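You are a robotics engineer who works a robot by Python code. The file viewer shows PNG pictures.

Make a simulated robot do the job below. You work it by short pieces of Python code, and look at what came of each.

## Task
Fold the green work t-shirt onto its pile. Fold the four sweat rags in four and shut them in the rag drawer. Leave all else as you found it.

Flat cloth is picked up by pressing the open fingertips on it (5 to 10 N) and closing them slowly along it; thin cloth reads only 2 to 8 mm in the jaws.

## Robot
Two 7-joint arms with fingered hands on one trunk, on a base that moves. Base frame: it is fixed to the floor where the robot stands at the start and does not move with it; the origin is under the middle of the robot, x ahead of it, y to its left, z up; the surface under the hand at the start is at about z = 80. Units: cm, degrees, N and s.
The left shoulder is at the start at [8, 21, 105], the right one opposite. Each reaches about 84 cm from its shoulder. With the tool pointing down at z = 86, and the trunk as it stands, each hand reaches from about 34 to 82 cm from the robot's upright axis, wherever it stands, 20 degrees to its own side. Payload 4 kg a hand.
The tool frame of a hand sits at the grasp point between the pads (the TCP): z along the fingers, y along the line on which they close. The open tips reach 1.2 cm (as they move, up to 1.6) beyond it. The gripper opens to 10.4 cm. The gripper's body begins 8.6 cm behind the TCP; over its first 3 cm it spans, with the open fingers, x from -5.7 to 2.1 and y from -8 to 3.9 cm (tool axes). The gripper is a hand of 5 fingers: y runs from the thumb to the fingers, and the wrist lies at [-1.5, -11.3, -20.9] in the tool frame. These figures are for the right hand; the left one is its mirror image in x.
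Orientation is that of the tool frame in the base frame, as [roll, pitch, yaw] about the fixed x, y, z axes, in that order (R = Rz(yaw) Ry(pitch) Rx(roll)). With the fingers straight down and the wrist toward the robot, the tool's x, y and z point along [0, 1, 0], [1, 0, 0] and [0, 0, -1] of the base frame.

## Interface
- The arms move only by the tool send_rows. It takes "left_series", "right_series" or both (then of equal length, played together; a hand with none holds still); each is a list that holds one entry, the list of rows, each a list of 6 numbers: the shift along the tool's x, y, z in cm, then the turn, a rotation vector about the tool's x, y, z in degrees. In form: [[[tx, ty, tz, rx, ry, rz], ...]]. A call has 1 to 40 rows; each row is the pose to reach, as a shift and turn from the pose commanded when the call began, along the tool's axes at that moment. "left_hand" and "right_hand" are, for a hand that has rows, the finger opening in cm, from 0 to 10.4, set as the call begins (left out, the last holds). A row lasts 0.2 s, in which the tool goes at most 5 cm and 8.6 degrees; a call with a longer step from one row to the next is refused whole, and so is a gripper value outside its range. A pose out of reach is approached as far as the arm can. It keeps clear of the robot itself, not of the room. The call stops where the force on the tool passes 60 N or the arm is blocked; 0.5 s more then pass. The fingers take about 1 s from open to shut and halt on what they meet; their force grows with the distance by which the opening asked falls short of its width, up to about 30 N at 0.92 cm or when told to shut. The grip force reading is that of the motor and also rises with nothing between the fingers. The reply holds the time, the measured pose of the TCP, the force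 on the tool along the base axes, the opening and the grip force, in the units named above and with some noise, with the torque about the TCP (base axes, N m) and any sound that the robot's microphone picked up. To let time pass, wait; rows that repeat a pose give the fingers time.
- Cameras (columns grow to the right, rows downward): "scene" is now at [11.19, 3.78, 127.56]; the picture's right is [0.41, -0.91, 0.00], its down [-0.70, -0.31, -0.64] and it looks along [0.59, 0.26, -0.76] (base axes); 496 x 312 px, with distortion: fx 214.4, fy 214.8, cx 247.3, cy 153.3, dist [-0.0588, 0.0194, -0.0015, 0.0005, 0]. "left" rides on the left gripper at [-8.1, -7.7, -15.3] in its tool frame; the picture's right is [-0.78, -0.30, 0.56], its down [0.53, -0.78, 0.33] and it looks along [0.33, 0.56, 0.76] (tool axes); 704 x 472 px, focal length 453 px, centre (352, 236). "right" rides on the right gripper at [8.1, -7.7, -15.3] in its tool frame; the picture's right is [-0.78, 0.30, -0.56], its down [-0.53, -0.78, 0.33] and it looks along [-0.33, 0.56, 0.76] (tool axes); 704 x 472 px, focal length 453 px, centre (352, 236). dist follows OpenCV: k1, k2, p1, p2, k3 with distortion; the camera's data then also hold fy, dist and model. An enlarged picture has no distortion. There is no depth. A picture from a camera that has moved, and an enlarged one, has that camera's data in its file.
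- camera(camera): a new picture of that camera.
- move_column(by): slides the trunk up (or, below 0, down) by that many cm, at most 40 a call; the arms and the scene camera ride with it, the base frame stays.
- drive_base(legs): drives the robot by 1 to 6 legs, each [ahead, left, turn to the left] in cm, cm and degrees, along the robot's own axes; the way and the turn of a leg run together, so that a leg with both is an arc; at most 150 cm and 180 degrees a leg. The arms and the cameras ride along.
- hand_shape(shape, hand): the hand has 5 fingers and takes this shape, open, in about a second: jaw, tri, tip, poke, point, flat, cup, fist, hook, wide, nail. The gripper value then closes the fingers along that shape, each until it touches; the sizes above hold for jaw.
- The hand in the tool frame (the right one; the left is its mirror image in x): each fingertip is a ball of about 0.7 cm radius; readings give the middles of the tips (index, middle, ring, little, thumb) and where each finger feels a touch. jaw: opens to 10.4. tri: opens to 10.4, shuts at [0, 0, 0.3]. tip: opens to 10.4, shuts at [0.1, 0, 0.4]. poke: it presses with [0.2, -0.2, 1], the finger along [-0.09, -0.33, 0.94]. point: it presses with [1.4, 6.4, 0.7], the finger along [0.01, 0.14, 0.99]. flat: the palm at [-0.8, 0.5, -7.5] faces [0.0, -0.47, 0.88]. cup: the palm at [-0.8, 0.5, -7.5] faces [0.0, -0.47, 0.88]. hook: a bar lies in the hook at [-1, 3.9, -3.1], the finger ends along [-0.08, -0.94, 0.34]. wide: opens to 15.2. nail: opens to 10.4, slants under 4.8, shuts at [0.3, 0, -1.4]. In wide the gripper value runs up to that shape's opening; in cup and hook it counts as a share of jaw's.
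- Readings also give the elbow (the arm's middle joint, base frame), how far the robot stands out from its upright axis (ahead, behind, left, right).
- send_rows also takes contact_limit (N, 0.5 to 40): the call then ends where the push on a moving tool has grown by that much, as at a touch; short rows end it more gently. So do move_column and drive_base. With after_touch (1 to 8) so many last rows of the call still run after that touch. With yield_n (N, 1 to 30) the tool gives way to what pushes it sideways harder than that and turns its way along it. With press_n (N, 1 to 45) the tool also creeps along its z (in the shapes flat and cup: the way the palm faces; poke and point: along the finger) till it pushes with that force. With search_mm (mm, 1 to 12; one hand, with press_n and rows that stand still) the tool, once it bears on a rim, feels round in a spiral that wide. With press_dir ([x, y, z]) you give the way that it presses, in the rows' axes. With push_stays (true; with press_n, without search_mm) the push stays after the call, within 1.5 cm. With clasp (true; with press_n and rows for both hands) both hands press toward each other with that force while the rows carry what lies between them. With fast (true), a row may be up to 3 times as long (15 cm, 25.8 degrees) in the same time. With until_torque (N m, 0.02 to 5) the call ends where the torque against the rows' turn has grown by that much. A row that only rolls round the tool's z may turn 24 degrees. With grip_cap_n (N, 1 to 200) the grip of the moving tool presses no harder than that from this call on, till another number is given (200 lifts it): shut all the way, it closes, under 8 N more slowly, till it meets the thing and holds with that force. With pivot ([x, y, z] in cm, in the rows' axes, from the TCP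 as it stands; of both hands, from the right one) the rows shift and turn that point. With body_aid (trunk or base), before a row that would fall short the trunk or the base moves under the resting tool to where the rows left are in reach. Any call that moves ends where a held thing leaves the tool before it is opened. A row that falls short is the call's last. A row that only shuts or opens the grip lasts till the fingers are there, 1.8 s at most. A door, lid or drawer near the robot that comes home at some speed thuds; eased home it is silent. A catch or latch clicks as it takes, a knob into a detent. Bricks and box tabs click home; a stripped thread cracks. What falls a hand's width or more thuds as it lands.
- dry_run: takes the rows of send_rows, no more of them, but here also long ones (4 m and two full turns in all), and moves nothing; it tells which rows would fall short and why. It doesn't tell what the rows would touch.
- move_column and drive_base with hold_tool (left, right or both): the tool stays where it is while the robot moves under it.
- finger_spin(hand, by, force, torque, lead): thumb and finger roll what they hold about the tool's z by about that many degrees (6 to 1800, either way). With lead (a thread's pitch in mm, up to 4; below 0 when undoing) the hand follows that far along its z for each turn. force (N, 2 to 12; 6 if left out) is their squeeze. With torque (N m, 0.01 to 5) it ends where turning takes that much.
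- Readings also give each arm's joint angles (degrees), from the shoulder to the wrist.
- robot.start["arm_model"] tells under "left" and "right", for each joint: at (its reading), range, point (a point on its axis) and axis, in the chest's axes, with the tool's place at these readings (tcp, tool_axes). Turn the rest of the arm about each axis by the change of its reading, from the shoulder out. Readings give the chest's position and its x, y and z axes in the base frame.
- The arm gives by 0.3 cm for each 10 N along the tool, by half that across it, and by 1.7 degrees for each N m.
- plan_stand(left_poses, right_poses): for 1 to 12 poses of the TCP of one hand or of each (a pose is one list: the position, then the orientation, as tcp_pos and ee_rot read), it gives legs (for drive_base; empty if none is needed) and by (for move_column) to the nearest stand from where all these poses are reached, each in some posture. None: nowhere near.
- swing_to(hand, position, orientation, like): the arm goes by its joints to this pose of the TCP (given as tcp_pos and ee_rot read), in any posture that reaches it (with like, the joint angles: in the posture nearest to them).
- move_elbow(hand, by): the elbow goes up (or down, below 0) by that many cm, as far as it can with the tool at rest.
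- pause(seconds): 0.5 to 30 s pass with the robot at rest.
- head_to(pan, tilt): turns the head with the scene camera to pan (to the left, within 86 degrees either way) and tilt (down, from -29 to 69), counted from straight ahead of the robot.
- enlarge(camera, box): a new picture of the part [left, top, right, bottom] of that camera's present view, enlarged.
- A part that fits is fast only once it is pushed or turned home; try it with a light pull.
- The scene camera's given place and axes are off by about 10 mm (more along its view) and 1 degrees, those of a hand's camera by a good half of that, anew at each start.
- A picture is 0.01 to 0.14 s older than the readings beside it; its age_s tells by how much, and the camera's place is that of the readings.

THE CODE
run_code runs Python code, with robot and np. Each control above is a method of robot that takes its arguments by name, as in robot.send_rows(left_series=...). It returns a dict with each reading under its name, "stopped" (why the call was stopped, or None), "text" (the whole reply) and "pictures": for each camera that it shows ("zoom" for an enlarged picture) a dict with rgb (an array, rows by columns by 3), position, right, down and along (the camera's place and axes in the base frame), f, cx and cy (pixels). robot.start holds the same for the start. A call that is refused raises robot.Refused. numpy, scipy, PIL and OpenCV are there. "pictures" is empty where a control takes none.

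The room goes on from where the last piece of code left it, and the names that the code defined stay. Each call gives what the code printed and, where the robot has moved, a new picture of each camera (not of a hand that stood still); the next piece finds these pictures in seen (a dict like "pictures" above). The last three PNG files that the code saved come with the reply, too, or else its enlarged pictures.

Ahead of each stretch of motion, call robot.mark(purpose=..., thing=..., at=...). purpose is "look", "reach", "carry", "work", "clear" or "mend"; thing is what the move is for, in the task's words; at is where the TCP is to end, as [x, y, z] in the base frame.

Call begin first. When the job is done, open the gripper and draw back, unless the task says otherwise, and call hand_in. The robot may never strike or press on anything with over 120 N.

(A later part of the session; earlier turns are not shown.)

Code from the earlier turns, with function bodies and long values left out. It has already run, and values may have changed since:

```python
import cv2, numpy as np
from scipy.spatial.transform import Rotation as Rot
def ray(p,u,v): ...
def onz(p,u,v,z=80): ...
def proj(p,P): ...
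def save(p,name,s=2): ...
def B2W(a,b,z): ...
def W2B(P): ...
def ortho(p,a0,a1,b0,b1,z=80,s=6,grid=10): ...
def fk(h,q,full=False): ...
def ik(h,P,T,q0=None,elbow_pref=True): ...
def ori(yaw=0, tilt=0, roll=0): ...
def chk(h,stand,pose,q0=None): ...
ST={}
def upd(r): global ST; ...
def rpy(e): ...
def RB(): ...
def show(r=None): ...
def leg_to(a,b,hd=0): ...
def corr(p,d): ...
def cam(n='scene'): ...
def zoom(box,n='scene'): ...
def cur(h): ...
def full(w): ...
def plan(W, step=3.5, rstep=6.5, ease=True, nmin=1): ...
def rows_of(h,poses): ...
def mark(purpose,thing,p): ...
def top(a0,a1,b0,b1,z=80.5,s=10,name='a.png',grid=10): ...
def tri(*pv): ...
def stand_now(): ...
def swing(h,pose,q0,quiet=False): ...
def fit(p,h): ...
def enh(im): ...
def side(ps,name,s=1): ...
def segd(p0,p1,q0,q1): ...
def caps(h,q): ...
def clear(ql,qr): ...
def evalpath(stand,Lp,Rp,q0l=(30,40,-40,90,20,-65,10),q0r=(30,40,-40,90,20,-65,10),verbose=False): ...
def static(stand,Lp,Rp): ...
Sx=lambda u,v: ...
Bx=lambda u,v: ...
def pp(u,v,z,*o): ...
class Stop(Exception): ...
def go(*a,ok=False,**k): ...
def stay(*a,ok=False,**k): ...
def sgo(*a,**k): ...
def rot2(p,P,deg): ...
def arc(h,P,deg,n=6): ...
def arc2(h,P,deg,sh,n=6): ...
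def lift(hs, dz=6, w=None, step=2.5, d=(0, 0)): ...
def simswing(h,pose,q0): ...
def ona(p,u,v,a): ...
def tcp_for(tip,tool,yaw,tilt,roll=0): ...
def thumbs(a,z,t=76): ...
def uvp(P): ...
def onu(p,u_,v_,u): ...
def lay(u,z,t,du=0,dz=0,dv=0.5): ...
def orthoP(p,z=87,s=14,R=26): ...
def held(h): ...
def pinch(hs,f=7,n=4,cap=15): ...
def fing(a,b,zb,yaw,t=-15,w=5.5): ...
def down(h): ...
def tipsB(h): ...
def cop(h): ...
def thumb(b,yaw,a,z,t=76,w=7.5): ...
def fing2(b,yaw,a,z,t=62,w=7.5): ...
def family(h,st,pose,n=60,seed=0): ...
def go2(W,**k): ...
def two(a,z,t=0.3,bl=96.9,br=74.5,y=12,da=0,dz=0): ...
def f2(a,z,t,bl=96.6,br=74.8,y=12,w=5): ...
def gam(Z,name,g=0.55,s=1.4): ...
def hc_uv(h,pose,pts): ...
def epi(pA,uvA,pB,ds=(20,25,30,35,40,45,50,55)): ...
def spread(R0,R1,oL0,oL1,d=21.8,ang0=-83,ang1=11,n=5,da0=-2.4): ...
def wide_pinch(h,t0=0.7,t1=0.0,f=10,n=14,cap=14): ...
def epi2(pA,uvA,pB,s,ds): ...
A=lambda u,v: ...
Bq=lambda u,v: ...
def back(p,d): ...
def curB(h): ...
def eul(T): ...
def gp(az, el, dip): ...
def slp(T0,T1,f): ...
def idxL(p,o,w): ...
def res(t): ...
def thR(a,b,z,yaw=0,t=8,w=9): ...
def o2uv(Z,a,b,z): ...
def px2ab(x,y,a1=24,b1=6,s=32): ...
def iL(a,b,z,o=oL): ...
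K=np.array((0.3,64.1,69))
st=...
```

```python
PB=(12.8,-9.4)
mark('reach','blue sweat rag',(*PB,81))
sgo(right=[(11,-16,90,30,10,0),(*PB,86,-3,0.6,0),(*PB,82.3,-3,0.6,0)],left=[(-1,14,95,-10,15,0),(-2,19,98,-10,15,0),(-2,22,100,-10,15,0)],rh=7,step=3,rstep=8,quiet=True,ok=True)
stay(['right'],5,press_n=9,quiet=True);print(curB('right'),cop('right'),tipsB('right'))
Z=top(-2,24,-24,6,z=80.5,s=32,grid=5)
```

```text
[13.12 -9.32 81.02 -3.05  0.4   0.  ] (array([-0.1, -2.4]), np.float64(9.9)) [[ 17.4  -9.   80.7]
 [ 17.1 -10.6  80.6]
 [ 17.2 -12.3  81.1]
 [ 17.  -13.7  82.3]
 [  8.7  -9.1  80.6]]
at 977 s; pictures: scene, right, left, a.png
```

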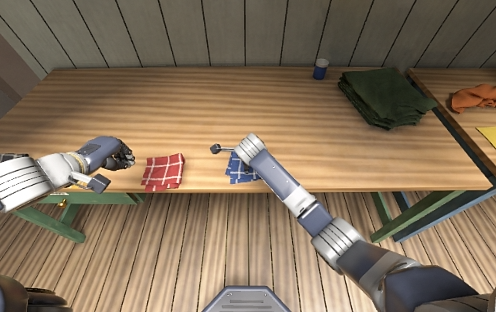

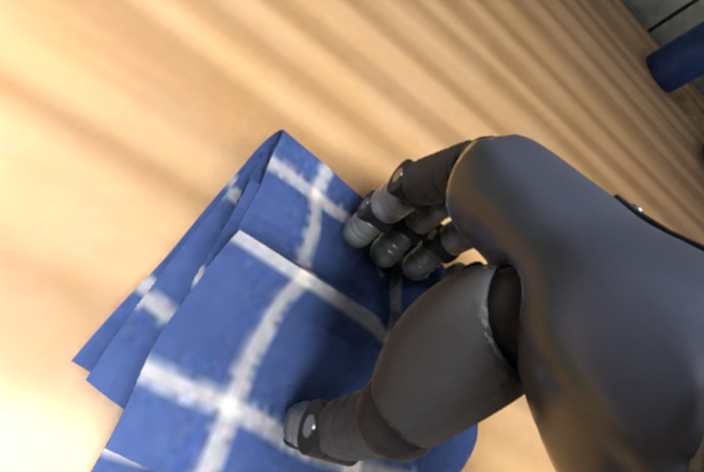

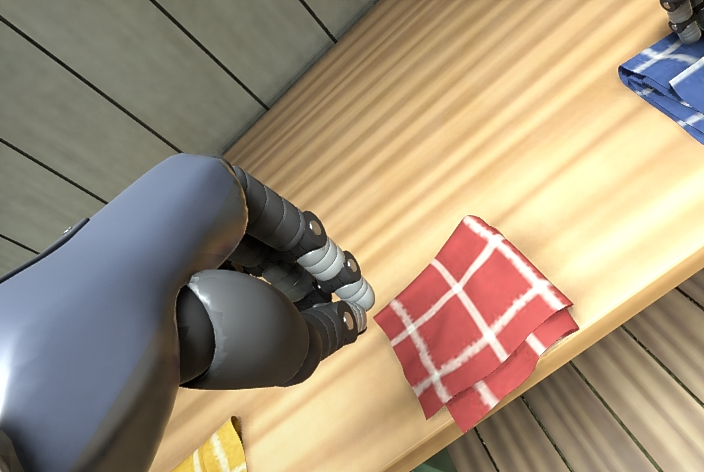

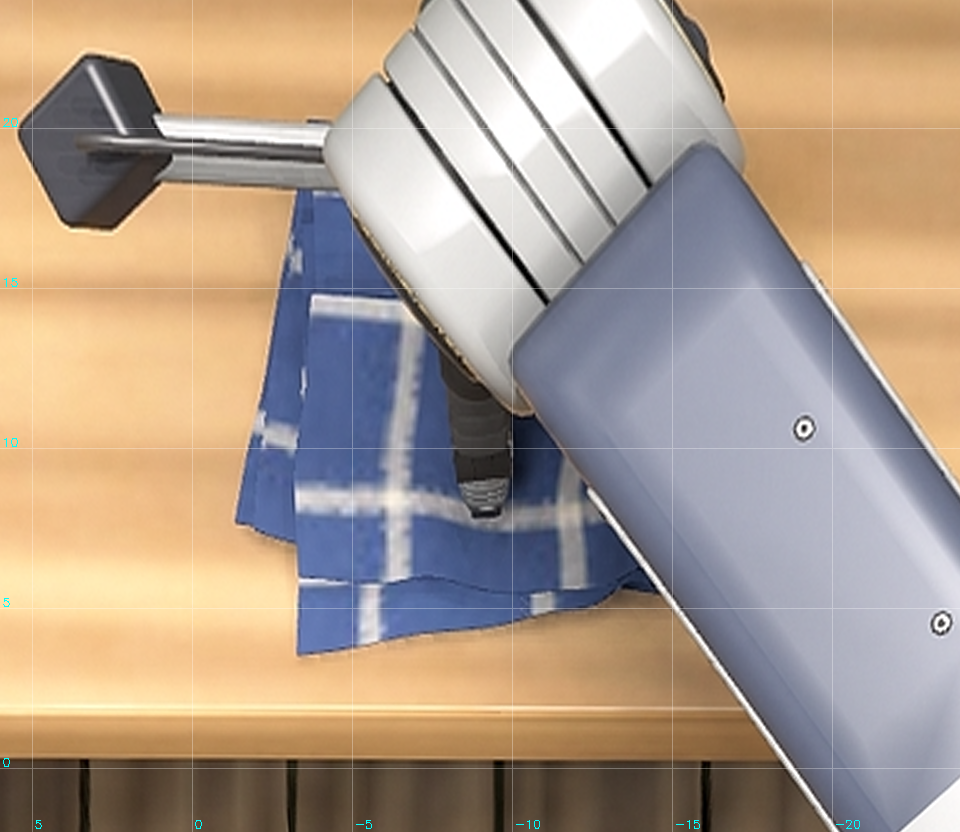

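```python
wide_pinch('right',t0=0.4,t1=0,f=9,cap=8.5)
lift(['right'],3.5,step=1.3)
print(held('right'),curB('right'))
Z=zoom([205,130,285,195]);Zl=zoom([500,0,704,200],'left');side([cam('right'),Z],'a.png',1.2)
```

```text
None gap 2.75 7.0 (array([-0.5, -1. ]), np.float64(8.2))
  more 1.97
gap 1.92 9.6
1.66 [13.   -9.37 84.4  -2.95 -0.    0.  ]
x offsets [   0  704 1200]
at 984 s; pictures: scene, right, a.png
```

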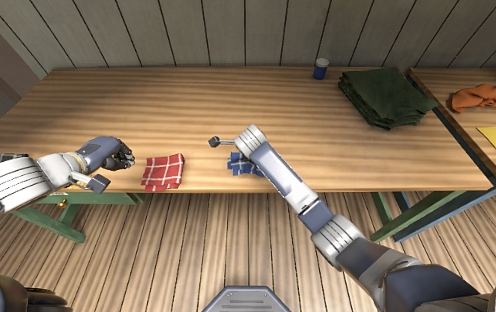

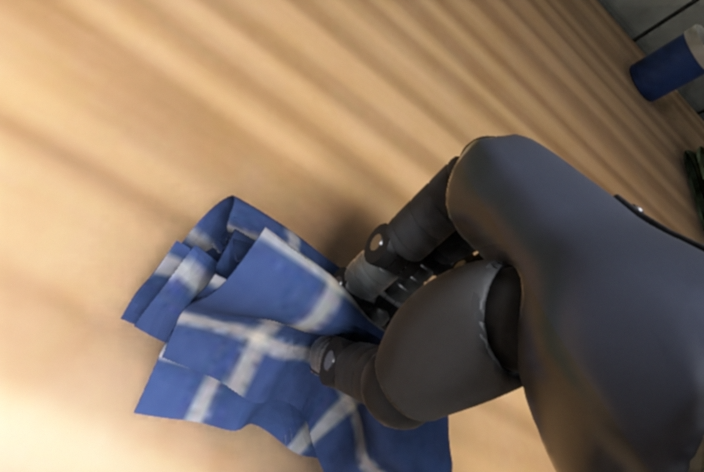

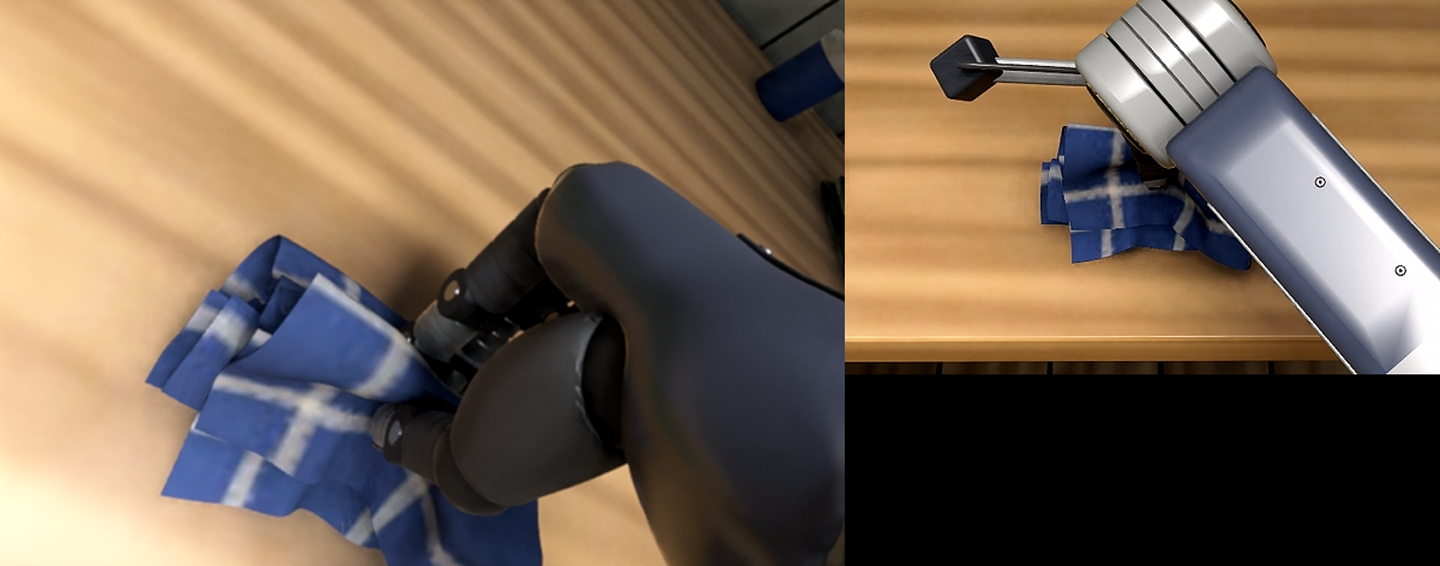

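```python
pl=cam('left');print(proj(pl,[B2W(13,-9.4,82),B2W(10,-2,80)]))
Zl=zoom([580,20,704,170],'left');gam(Zl,'a.png',0.7,1.3)
Zr=zoom([100,170,460,472],'right');gam(Zr,'b.png',0.65,1.4)
```

```text
[[743.34  29.73]
 [695.44 128.24]]
at 984 s; pictures: a.png, b.png
```

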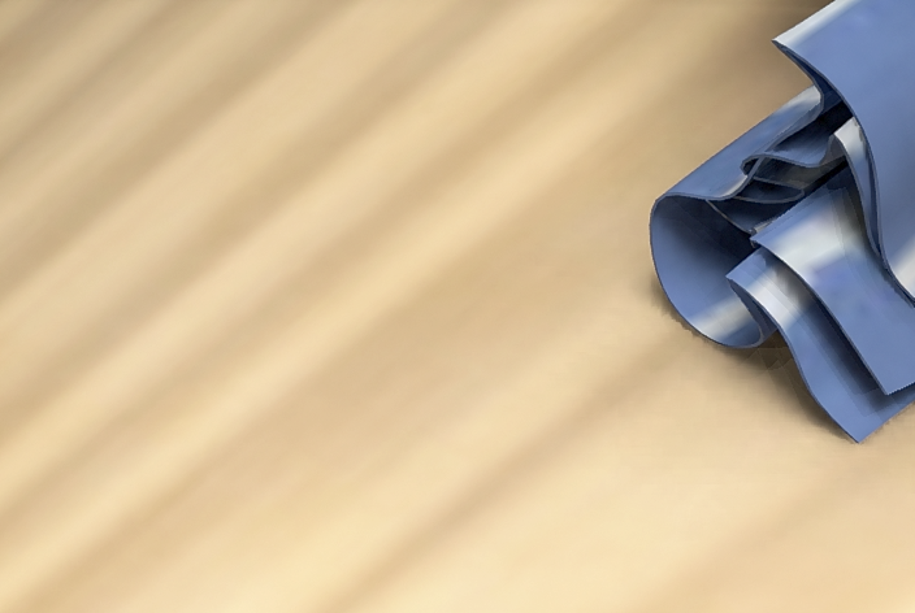

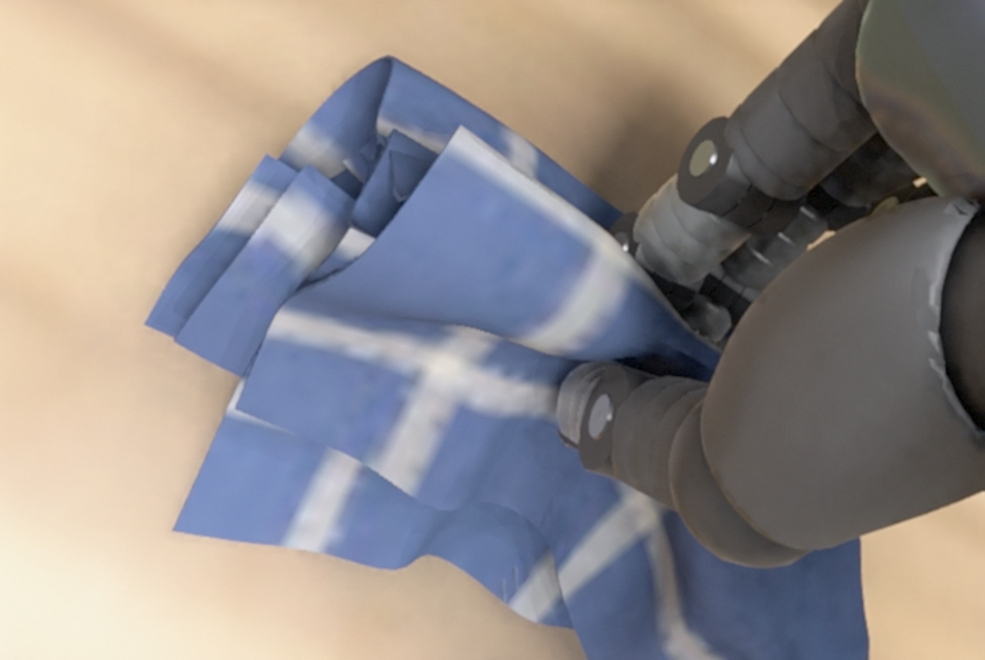

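```python
mark('carry','blue sweat rag',(10,-5,92))
sgo(right=[(13,-6.5,88.5,-3,0,0)],step=1.2,quiet=True,ok=True)
print(held('right'))
Zl=zoom([540,0,704,170],'left');gam(Zl,'a.png',0.7,1.3)
Zr=zoom([100,170,460,472],'right');gam(Zr,'b.png',0.65,1.4)
```

```text
1.66
at 986 s; pictures: scene, right, a.png, b.png
```

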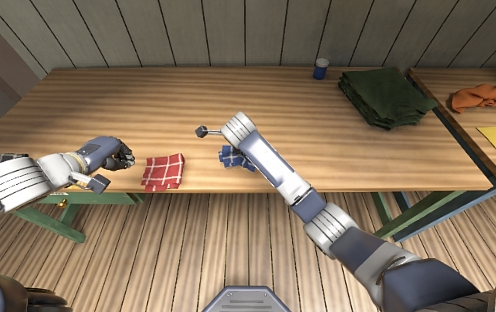

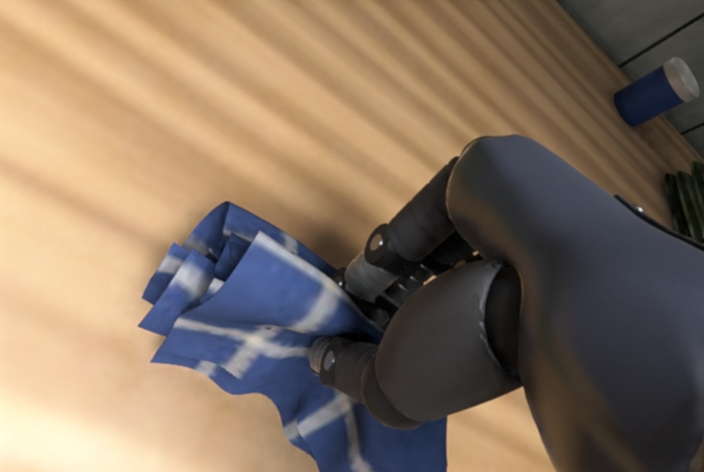

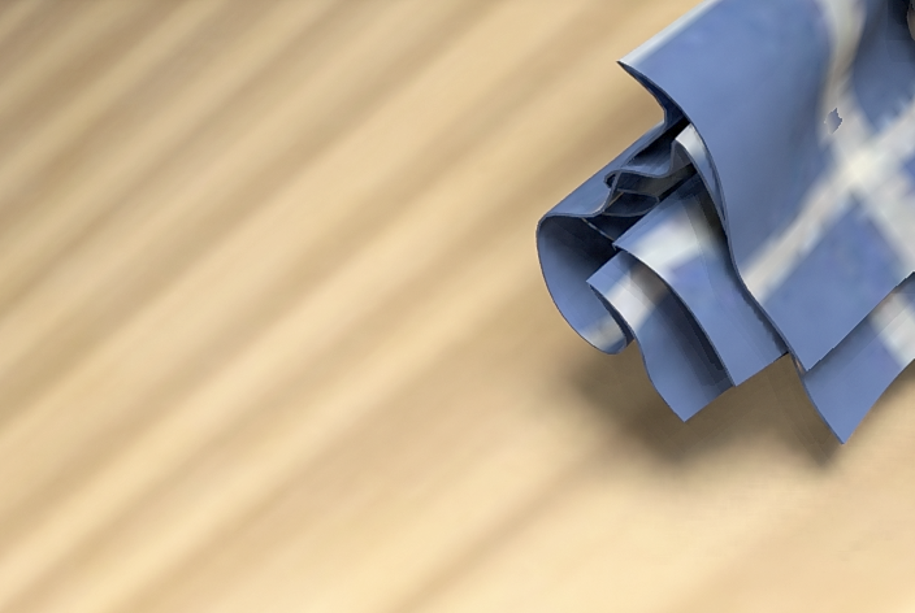

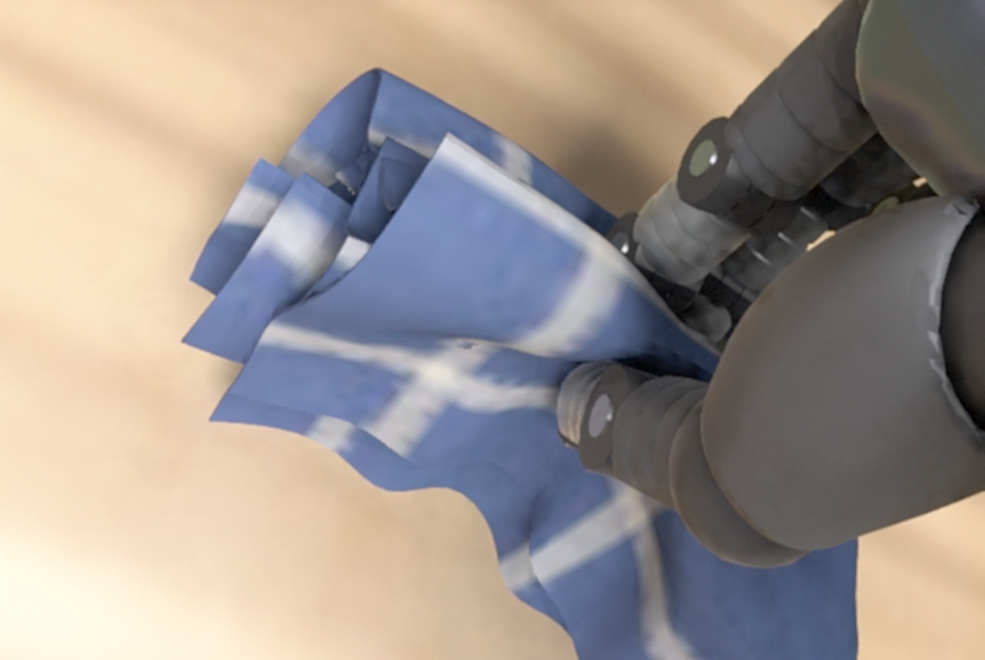

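```python
mark('carry','blue sweat rag',(-11,36,104))
sgo(right=[(11,-8,96,-3,0,0),(6,-11,104,0,0,0)],step=3,quiet=True,ok=True)
upd(robot.drive_base(legs=[leg_to(-61,38,0)]))
print(stand_now(),curB('left'),curB('right'),held('right'),ST['left_joint angles'])
Z=zoom([90,130,260,260]);save(Z,'a.png',2)
```

```text
(np.float64(-60.418204481074234), np.float64(38.19733802331502), np.float64(0.15000000000000213), np.float64(122.69)) [-16.81  69.42 100.21  -9.45  15.2    0.  ] [ -8.78  36.29 104.19  -0.05   0.2    0.  ] 1.66 [95.2, 97.2, -107.9, 123.5, 49.5, -24.7, 45.4]
at 992 s; pictures: scene, right, left, a.png
```

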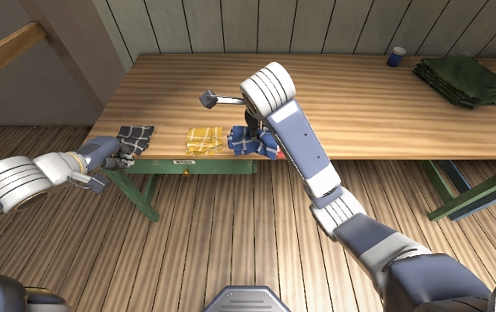

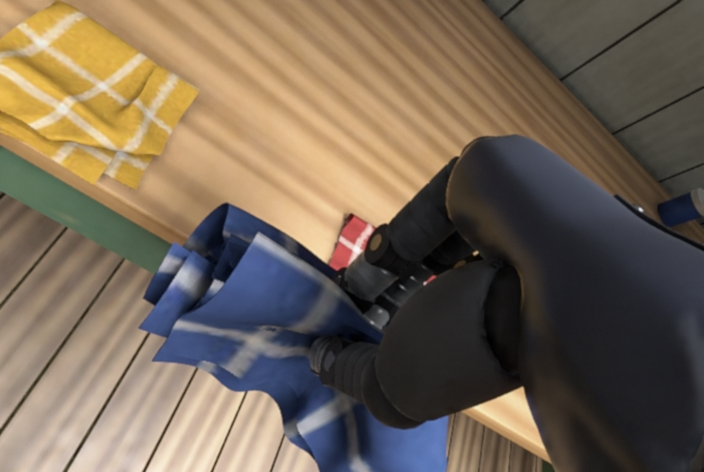

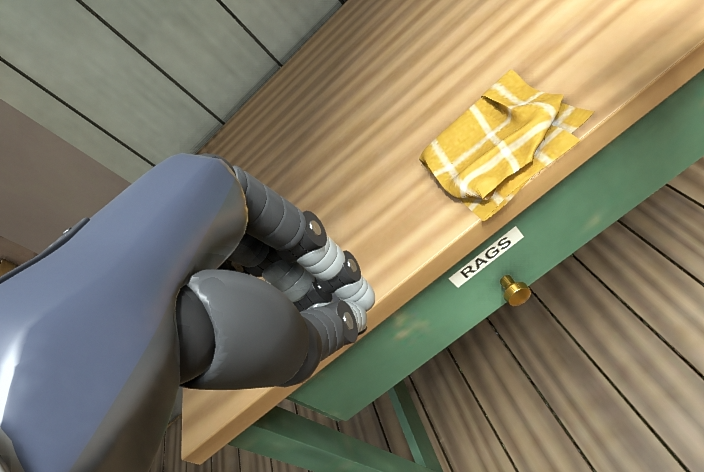

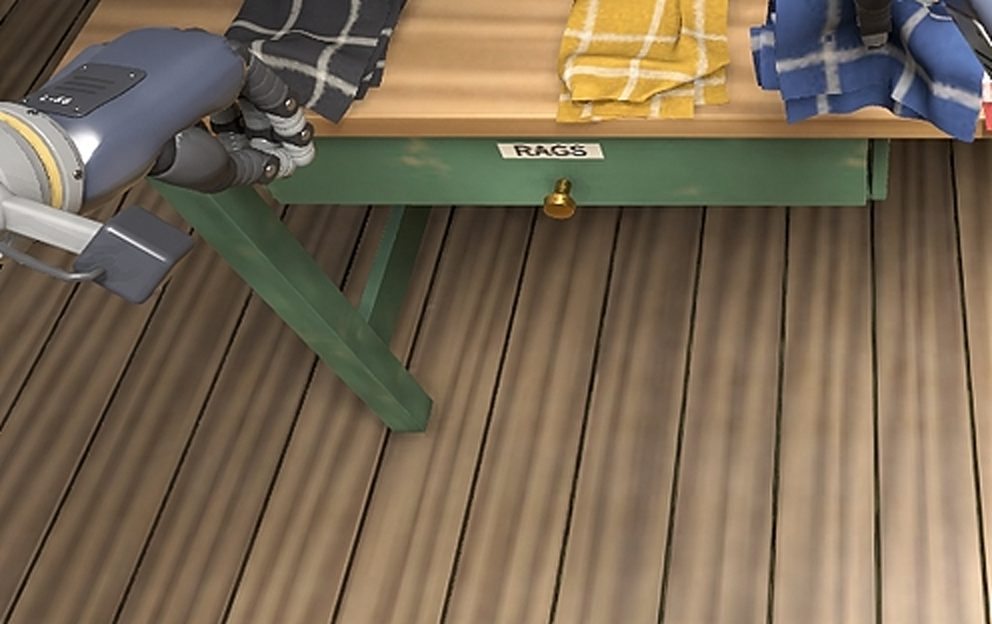

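```python
Zs=zoom([172,158,202,182]);Zl=zoom([480,255,560,325],'left');side([Zs,Zl],'a.png',1)
st=stand_now();Rz=Rot.from_euler('z',-st[2],degrees=True).as_matrix()
tg=(-14,66,96,90,-20,-40)
q1,e,er=ik('left',Rz@(np.array(tg[:3])-[st[0],st[1],st[3]]),Rz@ori(*tg[3:]),np.array((45,15,-35,115,-10,-70,85.)));print(np.round(q1),e,er)
q0=np.array(ST['left_joint angles'])
for f in np.linspace(0,1,6):
    P,T,pts,_=fk('left',q0+(q1-q0)*f,True);print(np.round(P+[st[0],st[1],st[3]]),np.round(pts[3]+[st[0],st[1],st[3]]))
```

```text
x offsets [   0  496 1200]
[ 43.   6. -36. 124. -10. -88.  87.] 0.00020813013146463473 0.0006806419840789286
[-17.  69. 100.] [-57.  88. 127.]
[-11.  62. 107.] [-52.  89. 117.]
[ -7.  59. 112.] [-48.  85. 108.]
[ -6.  60. 113.] [-46.  77. 100.]
[ -7.  64. 108.] [-47.  69.  95.]
[-14.  66.  96.] [-52.  61.  93.]
at 992 s; pictures: a.png
```

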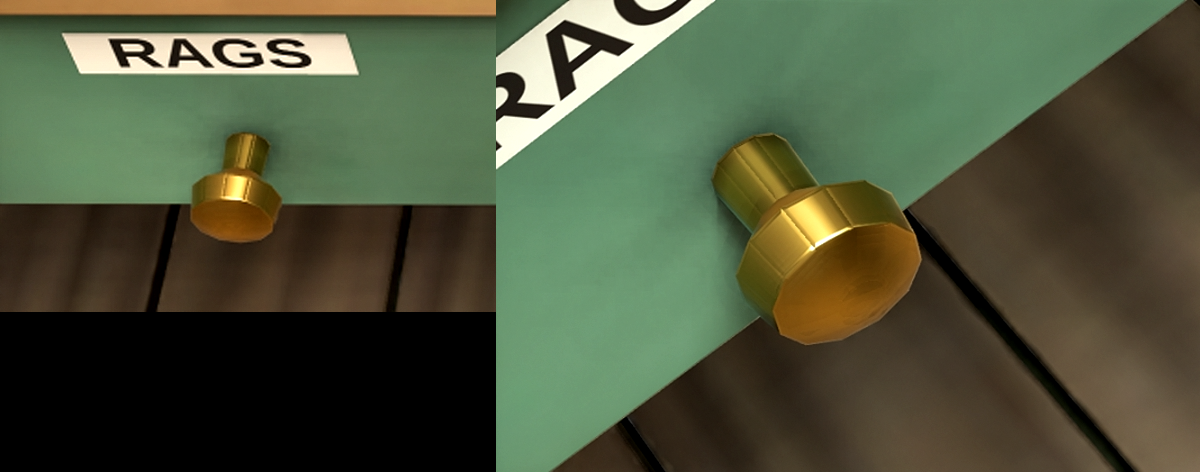

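```python
print('front',np.round(tri((Zs,(234,221)),(Zl,(847-496,284))),2),'base',np.round(tri((Zs,(247,143)),(Zl,(752-496,168))),2))
def wpose(p):
    return [float(v) for v in B2W(*p[:3])],[float(v) for v in Rot.from_matrix(RB()@ori(*p[3:])).as_euler('xyz',degrees=True)]
print(wpose(tuple(curB('left'))),[ (k,ST[k]) for k in ST if k.startswith('left') and ('pos' in k or 'rot' in k)])
```

```text
front [ 0.45 64.19 67.88  0.08] base [ 3.28 64.18 68.18  0.02]
([-3.7399999999999984, 72.30000000000001, 100.21], [164.79999999999998, 0.0, 99.99999999999997]) [('left_tcp_pos', [-3.74, 72.3, 100.21]), ('left_ee_rot', [164.8, 0.0, 100.0])]
at 992 s; pictures: none, as the robot has not moved
```

```python
Zs0,Zl0=Zs,Zl
mark('reach','rag drawer',(0.8,64.2,68.3))
p_,o_=wpose(tg)
r=upd(robot.swing_to(hand='left',position=p_,orientation=o_,like=[float(v) for v in q1]));print(r['stopped'],curB('left'),ST['left_joint angles'])
upd(robot.move_column(by=-12))
oK=(90,-12,-45)
PK=back((0.8,64.2,68.3,*oK),7.5);print(np.round(PK,1))
sgo(left=[PK],lh=5.5,step=3,quiet=True,ok=True)
print(curB('left'),stand_now(),ST['left_joint angles'],held('right'))
pl=cam('left');uvk=proj(pl,[B2W(0.45,64.2,68)])[0];print(uvk)
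Zl=zoom([uvk[0]-90,uvk[1]-70,uvk[0]+90,uvk[1]+70],'left');save(Zl,'a.png',1.3)
```

```text
None [-13.96  66.07  95.99  89.95 -20.   -40.  ] [74.2, 12.7, -71.6, 124.5, -5.8, -89.2, 95.5]
[ -4.4  65.8  73.5  90.  -12.  -45. ]
[ -4.39  65.79  73.49  90.15 -12.2  -44.8 ] (np.float64(-60.42710496086072), np.float64(38.052008117722366), np.float64(0.15000000000000213), np.float64(110.74)) [57.9, 17.6, -71.2, 94.2, -21.9, -67.0, 120.8] 1.66
[415.16 345.28]
at 1000 s; pictures: scene, right, left, a.png
```

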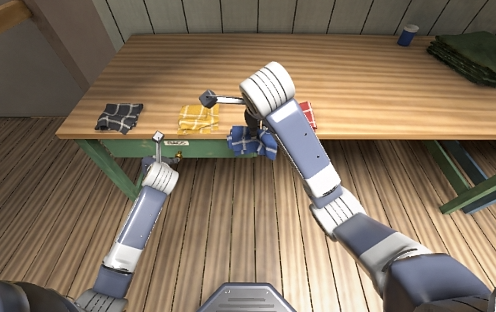

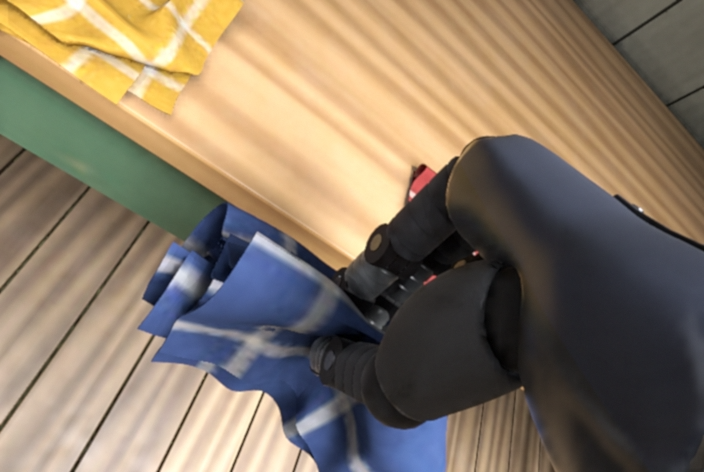

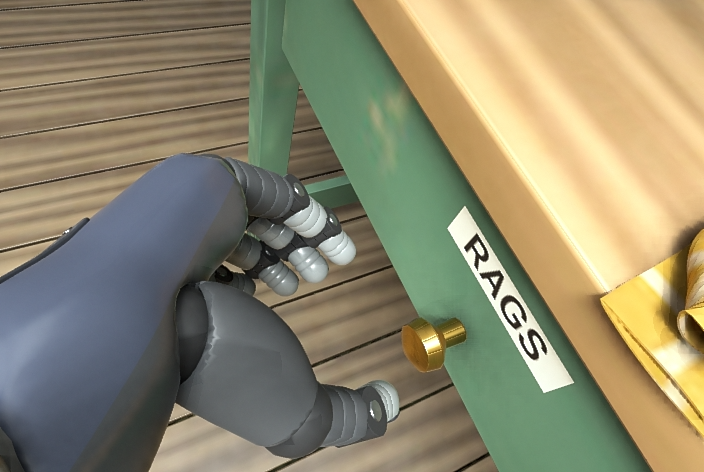

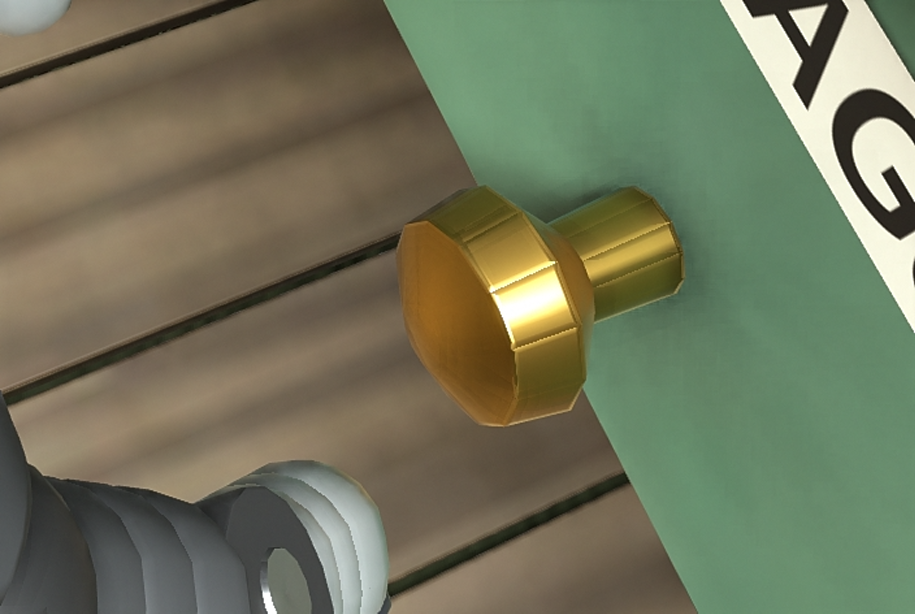

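```python
f1=(458/1.3,324/1.3);b1=(652/1.3,245/1.3)
print(np.round(tri((Zl,f1),(Zl0,(351,284))),2),np.round(tri((Zl,f1),(Zs0,(234,221))),2),np.round(tri((Zl,b1),(Zl0,(256,168))),2),np.round(tri((Zl,b1),(Zs0,(247,143))),2))
print(np.round(W2B(Zl['position']),1),np.round(W2B(Zl0['position']),1),np.round(W2B(Zs0['position']),1))
for o in[(90,-12,-45),(90,-5,-55),(90,0,-60)]:
    T=ori(*o);print(o,[np.round(T@np.array(v),1) for v in[(-0.6,1.5,0.35),(1.1,1.5,0.4),(2.7,1.6,0),(0,-1.5,0.25)]])
```

```text
[ 0.38 64.11 68.04  0.1 ] [ 0.21 64.04 68.19  0.06] [ 3.68 64.12 67.56  0.1 ] [ 2.66 63.85 69.12  0.03]
[-10.3  61.1  91.4] [-29.9  63.1 112.9] [-48.5  37.9 145.5]
(90, -12, -45) [array([ 0.9,  1.4, -0. ]), array([-0.3,  1.4, -1.3]), array([-1.7,  1.6, -2.1]), array([-0. , -1.5,  0. ])]
(90, -5, -55) [array([0.7, 1.5, 0.2]), array([-0.2,  1.5, -1.2]), array([-1.4,  1.6, -2.3]), array([ 0.1, -1.5, -0.1])]
(90, 0, -60) [array([0.6, 1.5, 0.3]), array([-0.2,  1.5, -1.2]), array([-1.4,  1.6, -2.3]), array([ 0.2, -1.5, -0.1])]
at 1000 s; pictures: none, as the robot has not moved
```

```python
oK=(90,-5,-55);GK=(0.9,64.15,68.5,*oK)
sgo(left=[back(GK,3),GK],step=1.5,quiet=True,ok=True,contact_limit=8)
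stay(['left'],5,w=0,grip_cap_n=18,quiet=True,ok=True)
print(curB('left'),held('left'),ST['left_grasp_force'],ST['left_wrist_force'],tipsB('left'),ST['left_touch'])
Zl=zoom([250,220,450,400],'left');save(Zl,'a.png',1.2)
```

```text
[  0.89  64.03  68.5   90.25  -5.2  -55.3 ] 3.17 17.8 [4.3, -1.8, 0.0] [[ 1.6 65.3 68.7]
 [ 0.7 65.5 67.3]
 [-0.6 64.8 66.2]
 [-2.5 65.2 65.5]
 [ 1.  62.2 68.5]] [[-0.38, 1.13, -0.05], [0.94, 0.98, 0.34], None, None, [0.01, -1.43, 0.03]]
at 1006 s; pictures: scene, left, a.png
```

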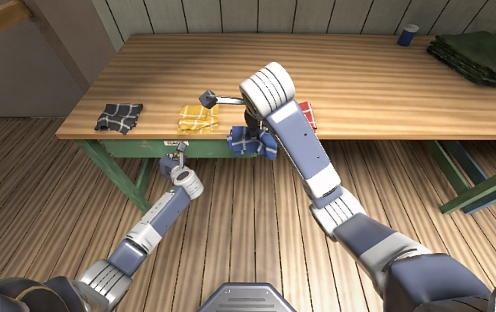

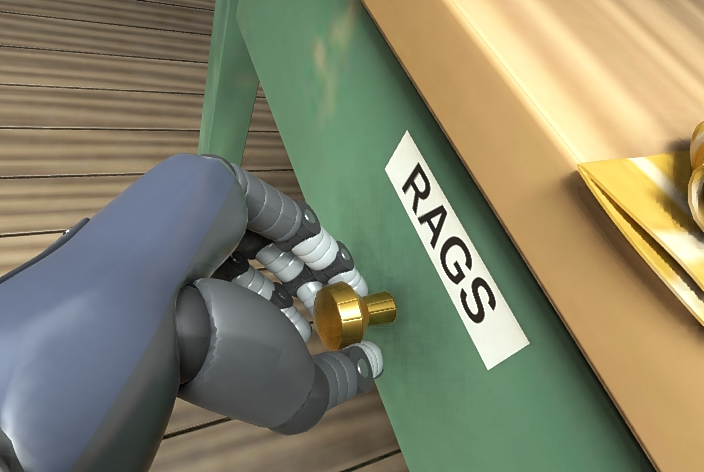

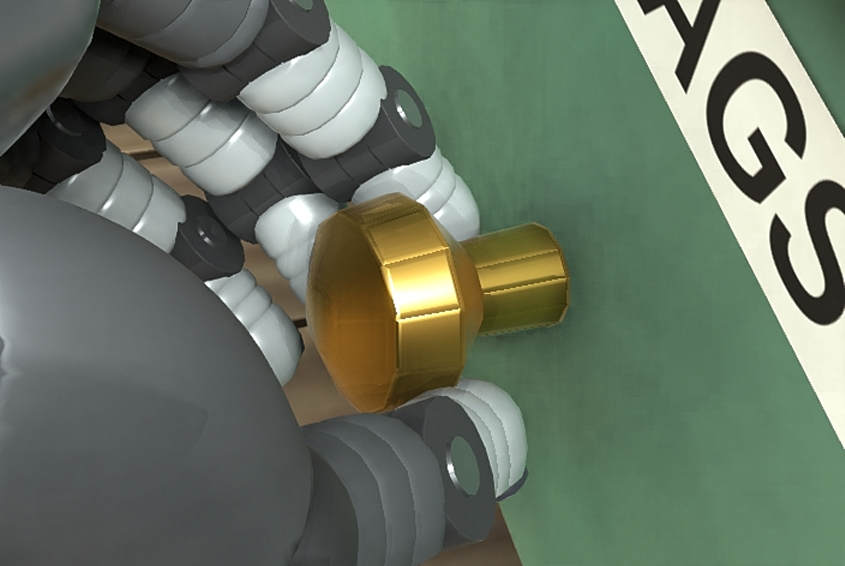

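```python
mark('work','rag drawer',(-27,64.1,68.5))
c=curB('left')
r=sgo(left=[(c[0]-16,c[1],c[2],*c[3:])],step=1.5,quiet=True,ok=True,contact_limit=18)
print(r['stopped'],curB('left'),held('left'),ST['left_wrist_force'])
Z=zoom([90,110,280,220]);save(Z,'a.png',2)
```

```text
None [-15.07  63.85  68.29  90.15  -5.3  -55.1 ] 2.83 [6.4, -2.0, 0.2]
at 1013 s; pictures: scene, left, a.png
```

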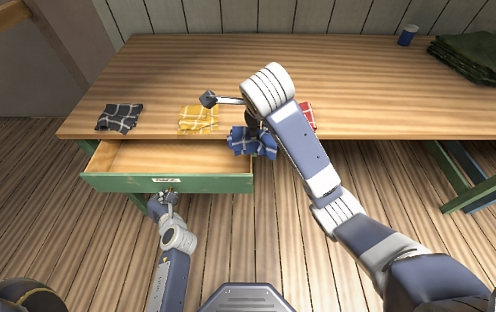

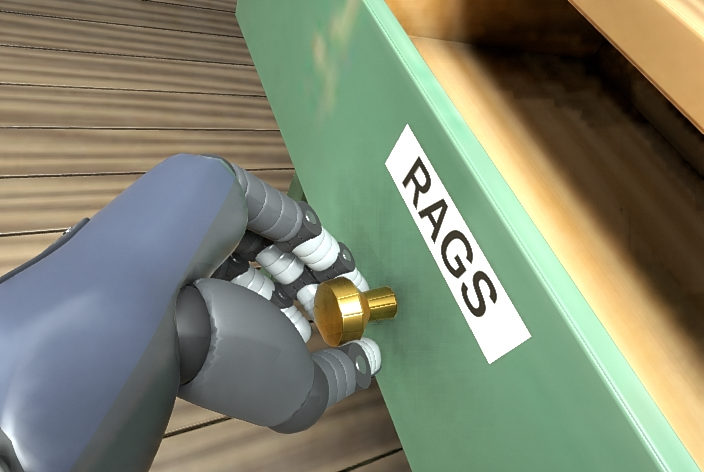

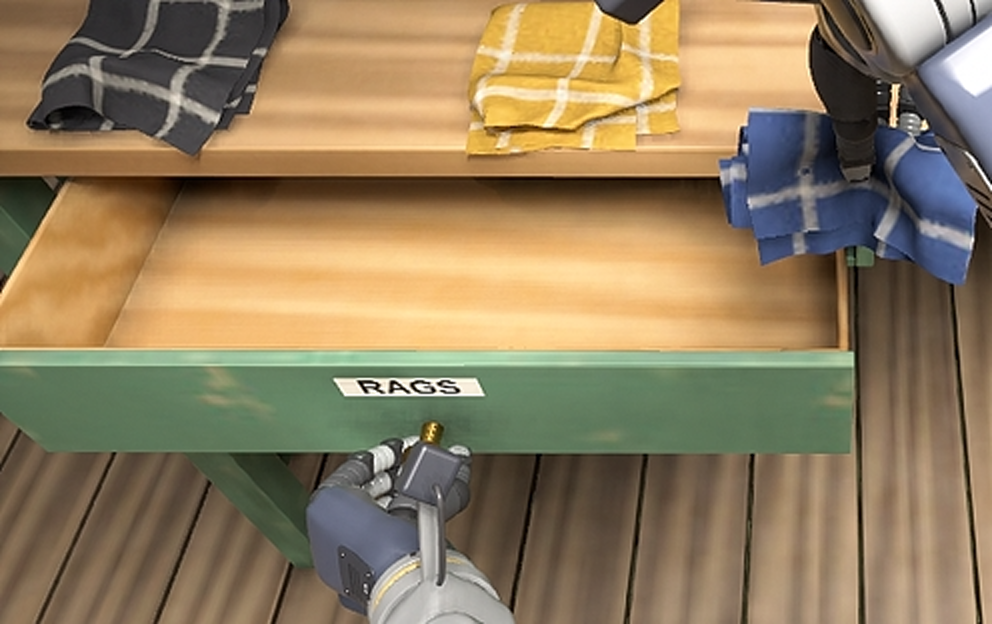

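```python
c=curB('left')
r=sgo(left=[(c[0]-12,c[1]-0.1,c[2],*c[3:])],step=1.2,quiet=True,ok=True,contact_limit=8)
print(r['stopped'],curB('left'),held('left'),ST['left_wrist_force'],ST['left_joint angles'])
Z=zoom([50,110,280,250]);save(Z,'a.png',2)
```

```text
t 1015.6 stop stopped in row 6 (left hand): the force on the tool changed by as much as was asked; the commanded pose now lies on the row's line, as far along as the tool got | base [-60.39  37.91] hd 0.2 chest z 110.6
  left [-18.72  63.91  67.47] F [-0.9  -2.86 -2.4 ] w 0.57 g 18.1 q [ 30. -28. -25. 101. -71. -33. 141.] el [-67.  52.  85.]
  right [-8.61 36.32 92.19] F [-0.23 -0.34  0.4 ] w 0.01 g 8.4 q [  -6.   50.  -30.   97.    3. -110.   36.] el [-31.  19.  90.]
  >> left_touch: [[-0.76, 1.6, -0.83], [0.54, 0.27, -0.25], -, -, [0.2, -0.78, -0.15]]
  >> left joints allow a turn about the tool's z of: [170.0, 0.0]
  >> stopped in row 6 (left hand): the force on the tool changed by as much as was asked; the commanded pose now lies on the row's line, as far along as the tool got
stopped in row 6 (left hand): the force on the tool changed by as much as was asked; the commanded pose now lies on the row's line, as far along as the tool got [-18.71  63.95  67.51  89.75  -5.1  -54.4 ] 1.69 [0.1, -3.0, -2.4] [30.0, -28.5, -25.1, 100.7, -71.0, -33.3, 141.1]
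at 1016 s; pictures: scene, left, a.png
```

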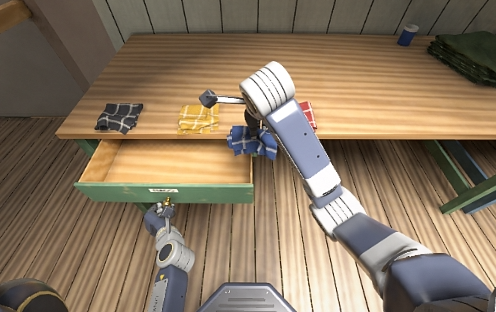

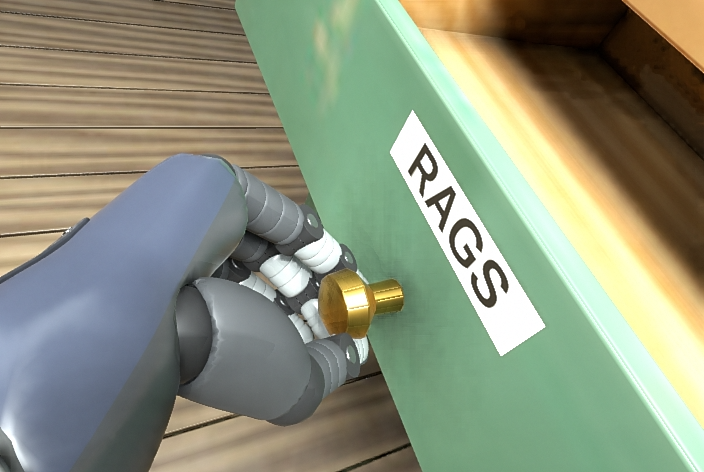

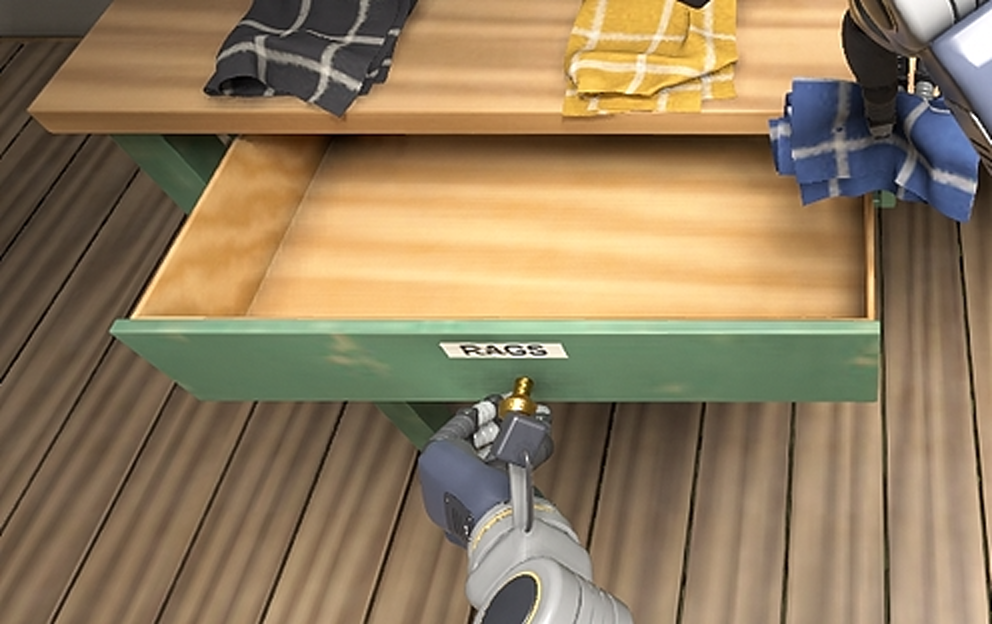

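```python
pl=cam('left');Zl=zoom([380,0,704,220],'left');gam(Zl,'b.png',0.55,1.3)
Z=zoom([60,125,270,215]);save(Z,'a.png',2)
for z in(76,75.5,75):
    print(z,[np.round(onz(Z,*np.array(u)/2,z),1) for u in[(1,1)]])
```

```text
76 [array([ 17.4, 132.4,  76. ])]
75.5 [array([ 17.8, 133.3,  75.5])]
75 [array([ 18.1, 134.2,  75. ])]
at 1016 s; pictures: b.png, a.png
```

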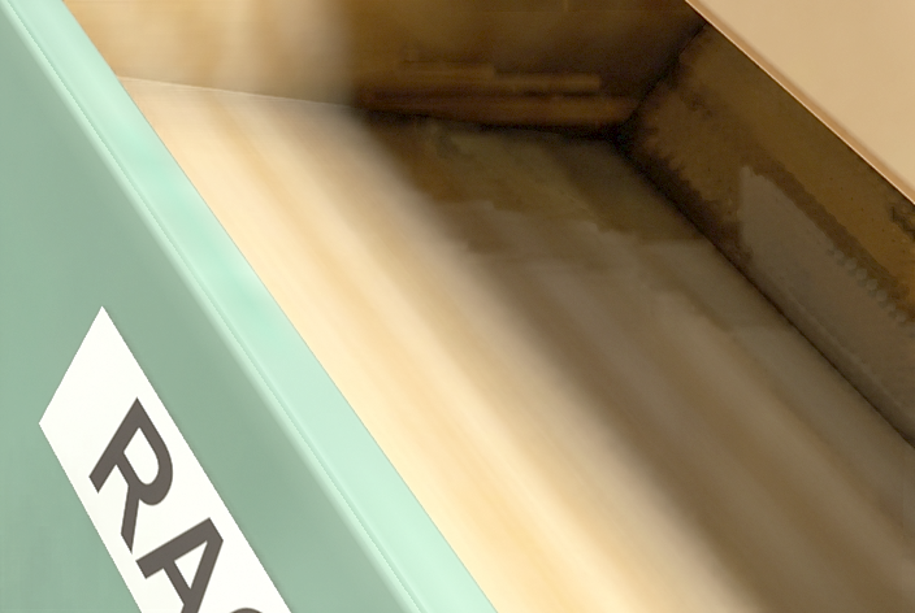

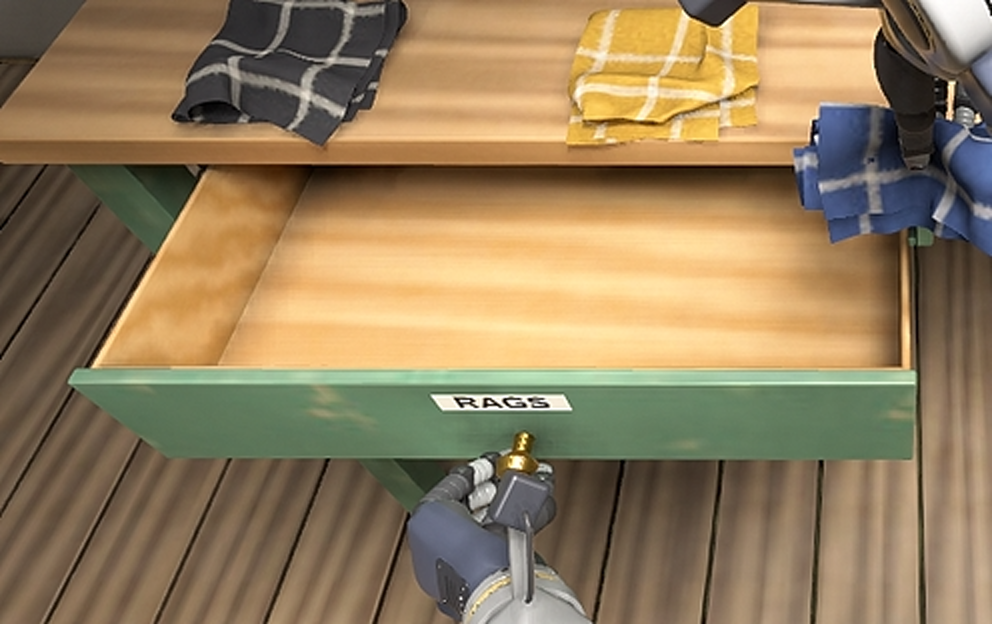

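```python
h=lambda u:np.array(u)/2;g=lambda u:np.array(u)/1.3
print('label TL',np.round(tri((Z,h((430,394))),(Zl,g((103,306)))),1),'BL',np.round(tri((Z,h((443,412))),(Zl,g((39,423)))),1))
af=tri((Z,h((430,394))),(Zl,g((103,306))))[0]
print('panel TL,TR,BL,BR',[np.round(ona(Z,*h(u),af),1) for u in[(69,384),(917,386),(170,458),(912,459)]])
for z in(61,62,63,64):
    print(z,'scene floor-left',[np.round(onz(Z,*h(u),z),1)[:2] for u in[(220,366),(312,170)]],'left cam',[np.round(onz(Zl,*g(u),z),1)[:2] for u in[(125,77),(620,142),(914,445)]])
for z in(73,74,75): print(z,[np.round(onz(Z,*h(u),z),1)[:2] for u in[(97,367),(208,169),(901,367),(898,250),(500,371),(500,367)]])
print(np.round(tri((Z,h((518,466))),(pl,(335,304))),1))
```

```text
label TL [-16.2  69.   74.2   0.1] BL [-16.5  68.7  72.2   0.1]
panel TL,TR,BL,BR [array([-16.2,  92.8,  75.5]), array([-16.2,  35.9,  75. ]), array([-16.2,  92.7,  64. ]), array([-16.2,  36. ,  63.6])]
61 scene floor-left [array([-2.4, 99.5]), array([ 18.5, 107.1])] left cam [array([  9.1, 109. ]), array([ 40.7, 120.3]), array([47.3, 98.5])]
62 scene floor-left [array([-2.6, 98.6]), array([ 18. , 106.1])] left cam [array([  8.3, 106.8]), array([ 38.5, 117.6]), array([44.8, 96.7])]
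63 scene floor-left [array([-2.9, 97.6]), array([ 17.4, 105.1])] left cam [array([  7.5, 104.5]), array([ 36.2, 114.8]), array([42.3, 94.8])]
64 scene floor-left [array([-3.2, 96.7]), array([ 16.8, 104. ])] left cam [array([  6.7, 102.2]), array([ 34., 112.]), array([39.8, 93. ])]
73 [array([-8.7, 96.5]), array([  8.9, 102.9]), array([10.2, 42.7]), array([19.9, 46.3]), array([ 0.5, 69.3]), array([ 0.7, 69.5])]
74 [array([-9. , 95.4]), array([  8.3, 101.7]), array([ 9.6, 42.5]), array([19.2, 46.1]), array([ 0.1, 68.7]), array([ 0.3, 68.9])]
75 [array([-9.2, 94.3]), array([  7.8, 100.5]), array([ 9.1, 42.4]), array([18.4, 45.8]), array([-0.3, 68.1]), array([-0.1, 68.3])]
[-15.5  67.4  60.7   0.1]
at 1016 s; pictures: none, as the robot has not moved
```

```python
oz=lambda P,u,z:np.round(W2B(onz(P,*u,z)),1)[:2]
for z in(63,64,65,66):
    print(z,'scene floor-left',[oz(Z,h(u),z) for u in[(220,366),(312,170)]],'left cam',[oz(Zl,g(u),z) for u in[(125,77),(620,142),(914,445)]])
for z in(73,74,75.3): print(z,[oz(Z,h(u),z) for u in[(97,367),(208,169),(901,367),(898,250),(500,371),(500,367)]])
del h,g
```

```text
63 scene floor-left [array([-7.6, 93.1]), array([14. , 93.3])] left cam [array([ 4.5, 96. ]), array([35. , 96.2]), array([34.1, 75.3])]
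64 scene floor-left [array([-8.2, 92.3]), array([13.1, 92.5])] left cam [array([ 3. , 94.2]), array([32. , 94.3]), array([31.2, 74.5])]
65 scene floor-left [array([-8.8, 91.5]), array([12.2, 91.7])] left cam [array([ 1.5, 92.3]), array([29. , 92.4]), array([28.2, 73.6])]
66 scene floor-left [array([-9.3, 90.7]), array([11.3, 90.9])] left cam [array([-0.1, 90.4]), array([26. , 90.5]), array([25.2, 72.7])]
73 [array([-13.5,  93.9]), array([ 5.3, 94. ]), array([-13.6,  36.9]), array([-3.2, 37. ]), array([-13.8,  65.2]), array([-13.5,  65.3])]
74 [array([-14.1,  93. ]), array([ 4.4, 93.1]), array([-14.1,  36.9]), array([-4. , 37.1]), array([-14.4,  64.8]), array([-14.1,  64.9])]
75.3 [array([-14.8,  91.8]), array([ 3.2, 91.9]), array([-14.9,  36.9]), array([-4.9, 37.1]), array([-15.2,  64.2]), array([-14.9,  64.3])]
at 1016 s; pictures: none, as the robot has not moved
```

```python
mark('reach','rag drawer',(-15.2,65,73.4))
stay(['left'],2,w=5,quiet=True,ok=True)
c=curB('left')
Lp=[(c[0]-2.5,c[1]+0.3,c[2]+3,85,-5,-50),(-20,65,79,55,-3,-28),(-15.6,65,81,8,0,-3),(-15.2,65,78,0,0,0),(-15.2,65,73.4,0,0,0)]
r=sgo(left=Lp,step=2.5,rstep=7.5,quiet=True,ok=True)
print(r['stopped'],curB('left'),ST['left_wrist_force'],ST['left_joint angles'],tipsB('left'))
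```

```text
None [-15.16  65.    73.42   0.05   0.2    0.1 ] [0.2, 0.3, -1.0] [9.7, 4.2, 6.5, 109.5, 9.5, -77.5, -15.4] [[-11.9  64.4  73. ]
 [-11.9  66.1  73. ]
 [-12.   67.6  73.4]
 [-11.6  69.3  74.7]
 [-18.5  65.   73.1]]
at 1021 s; pictures: scene, left
```

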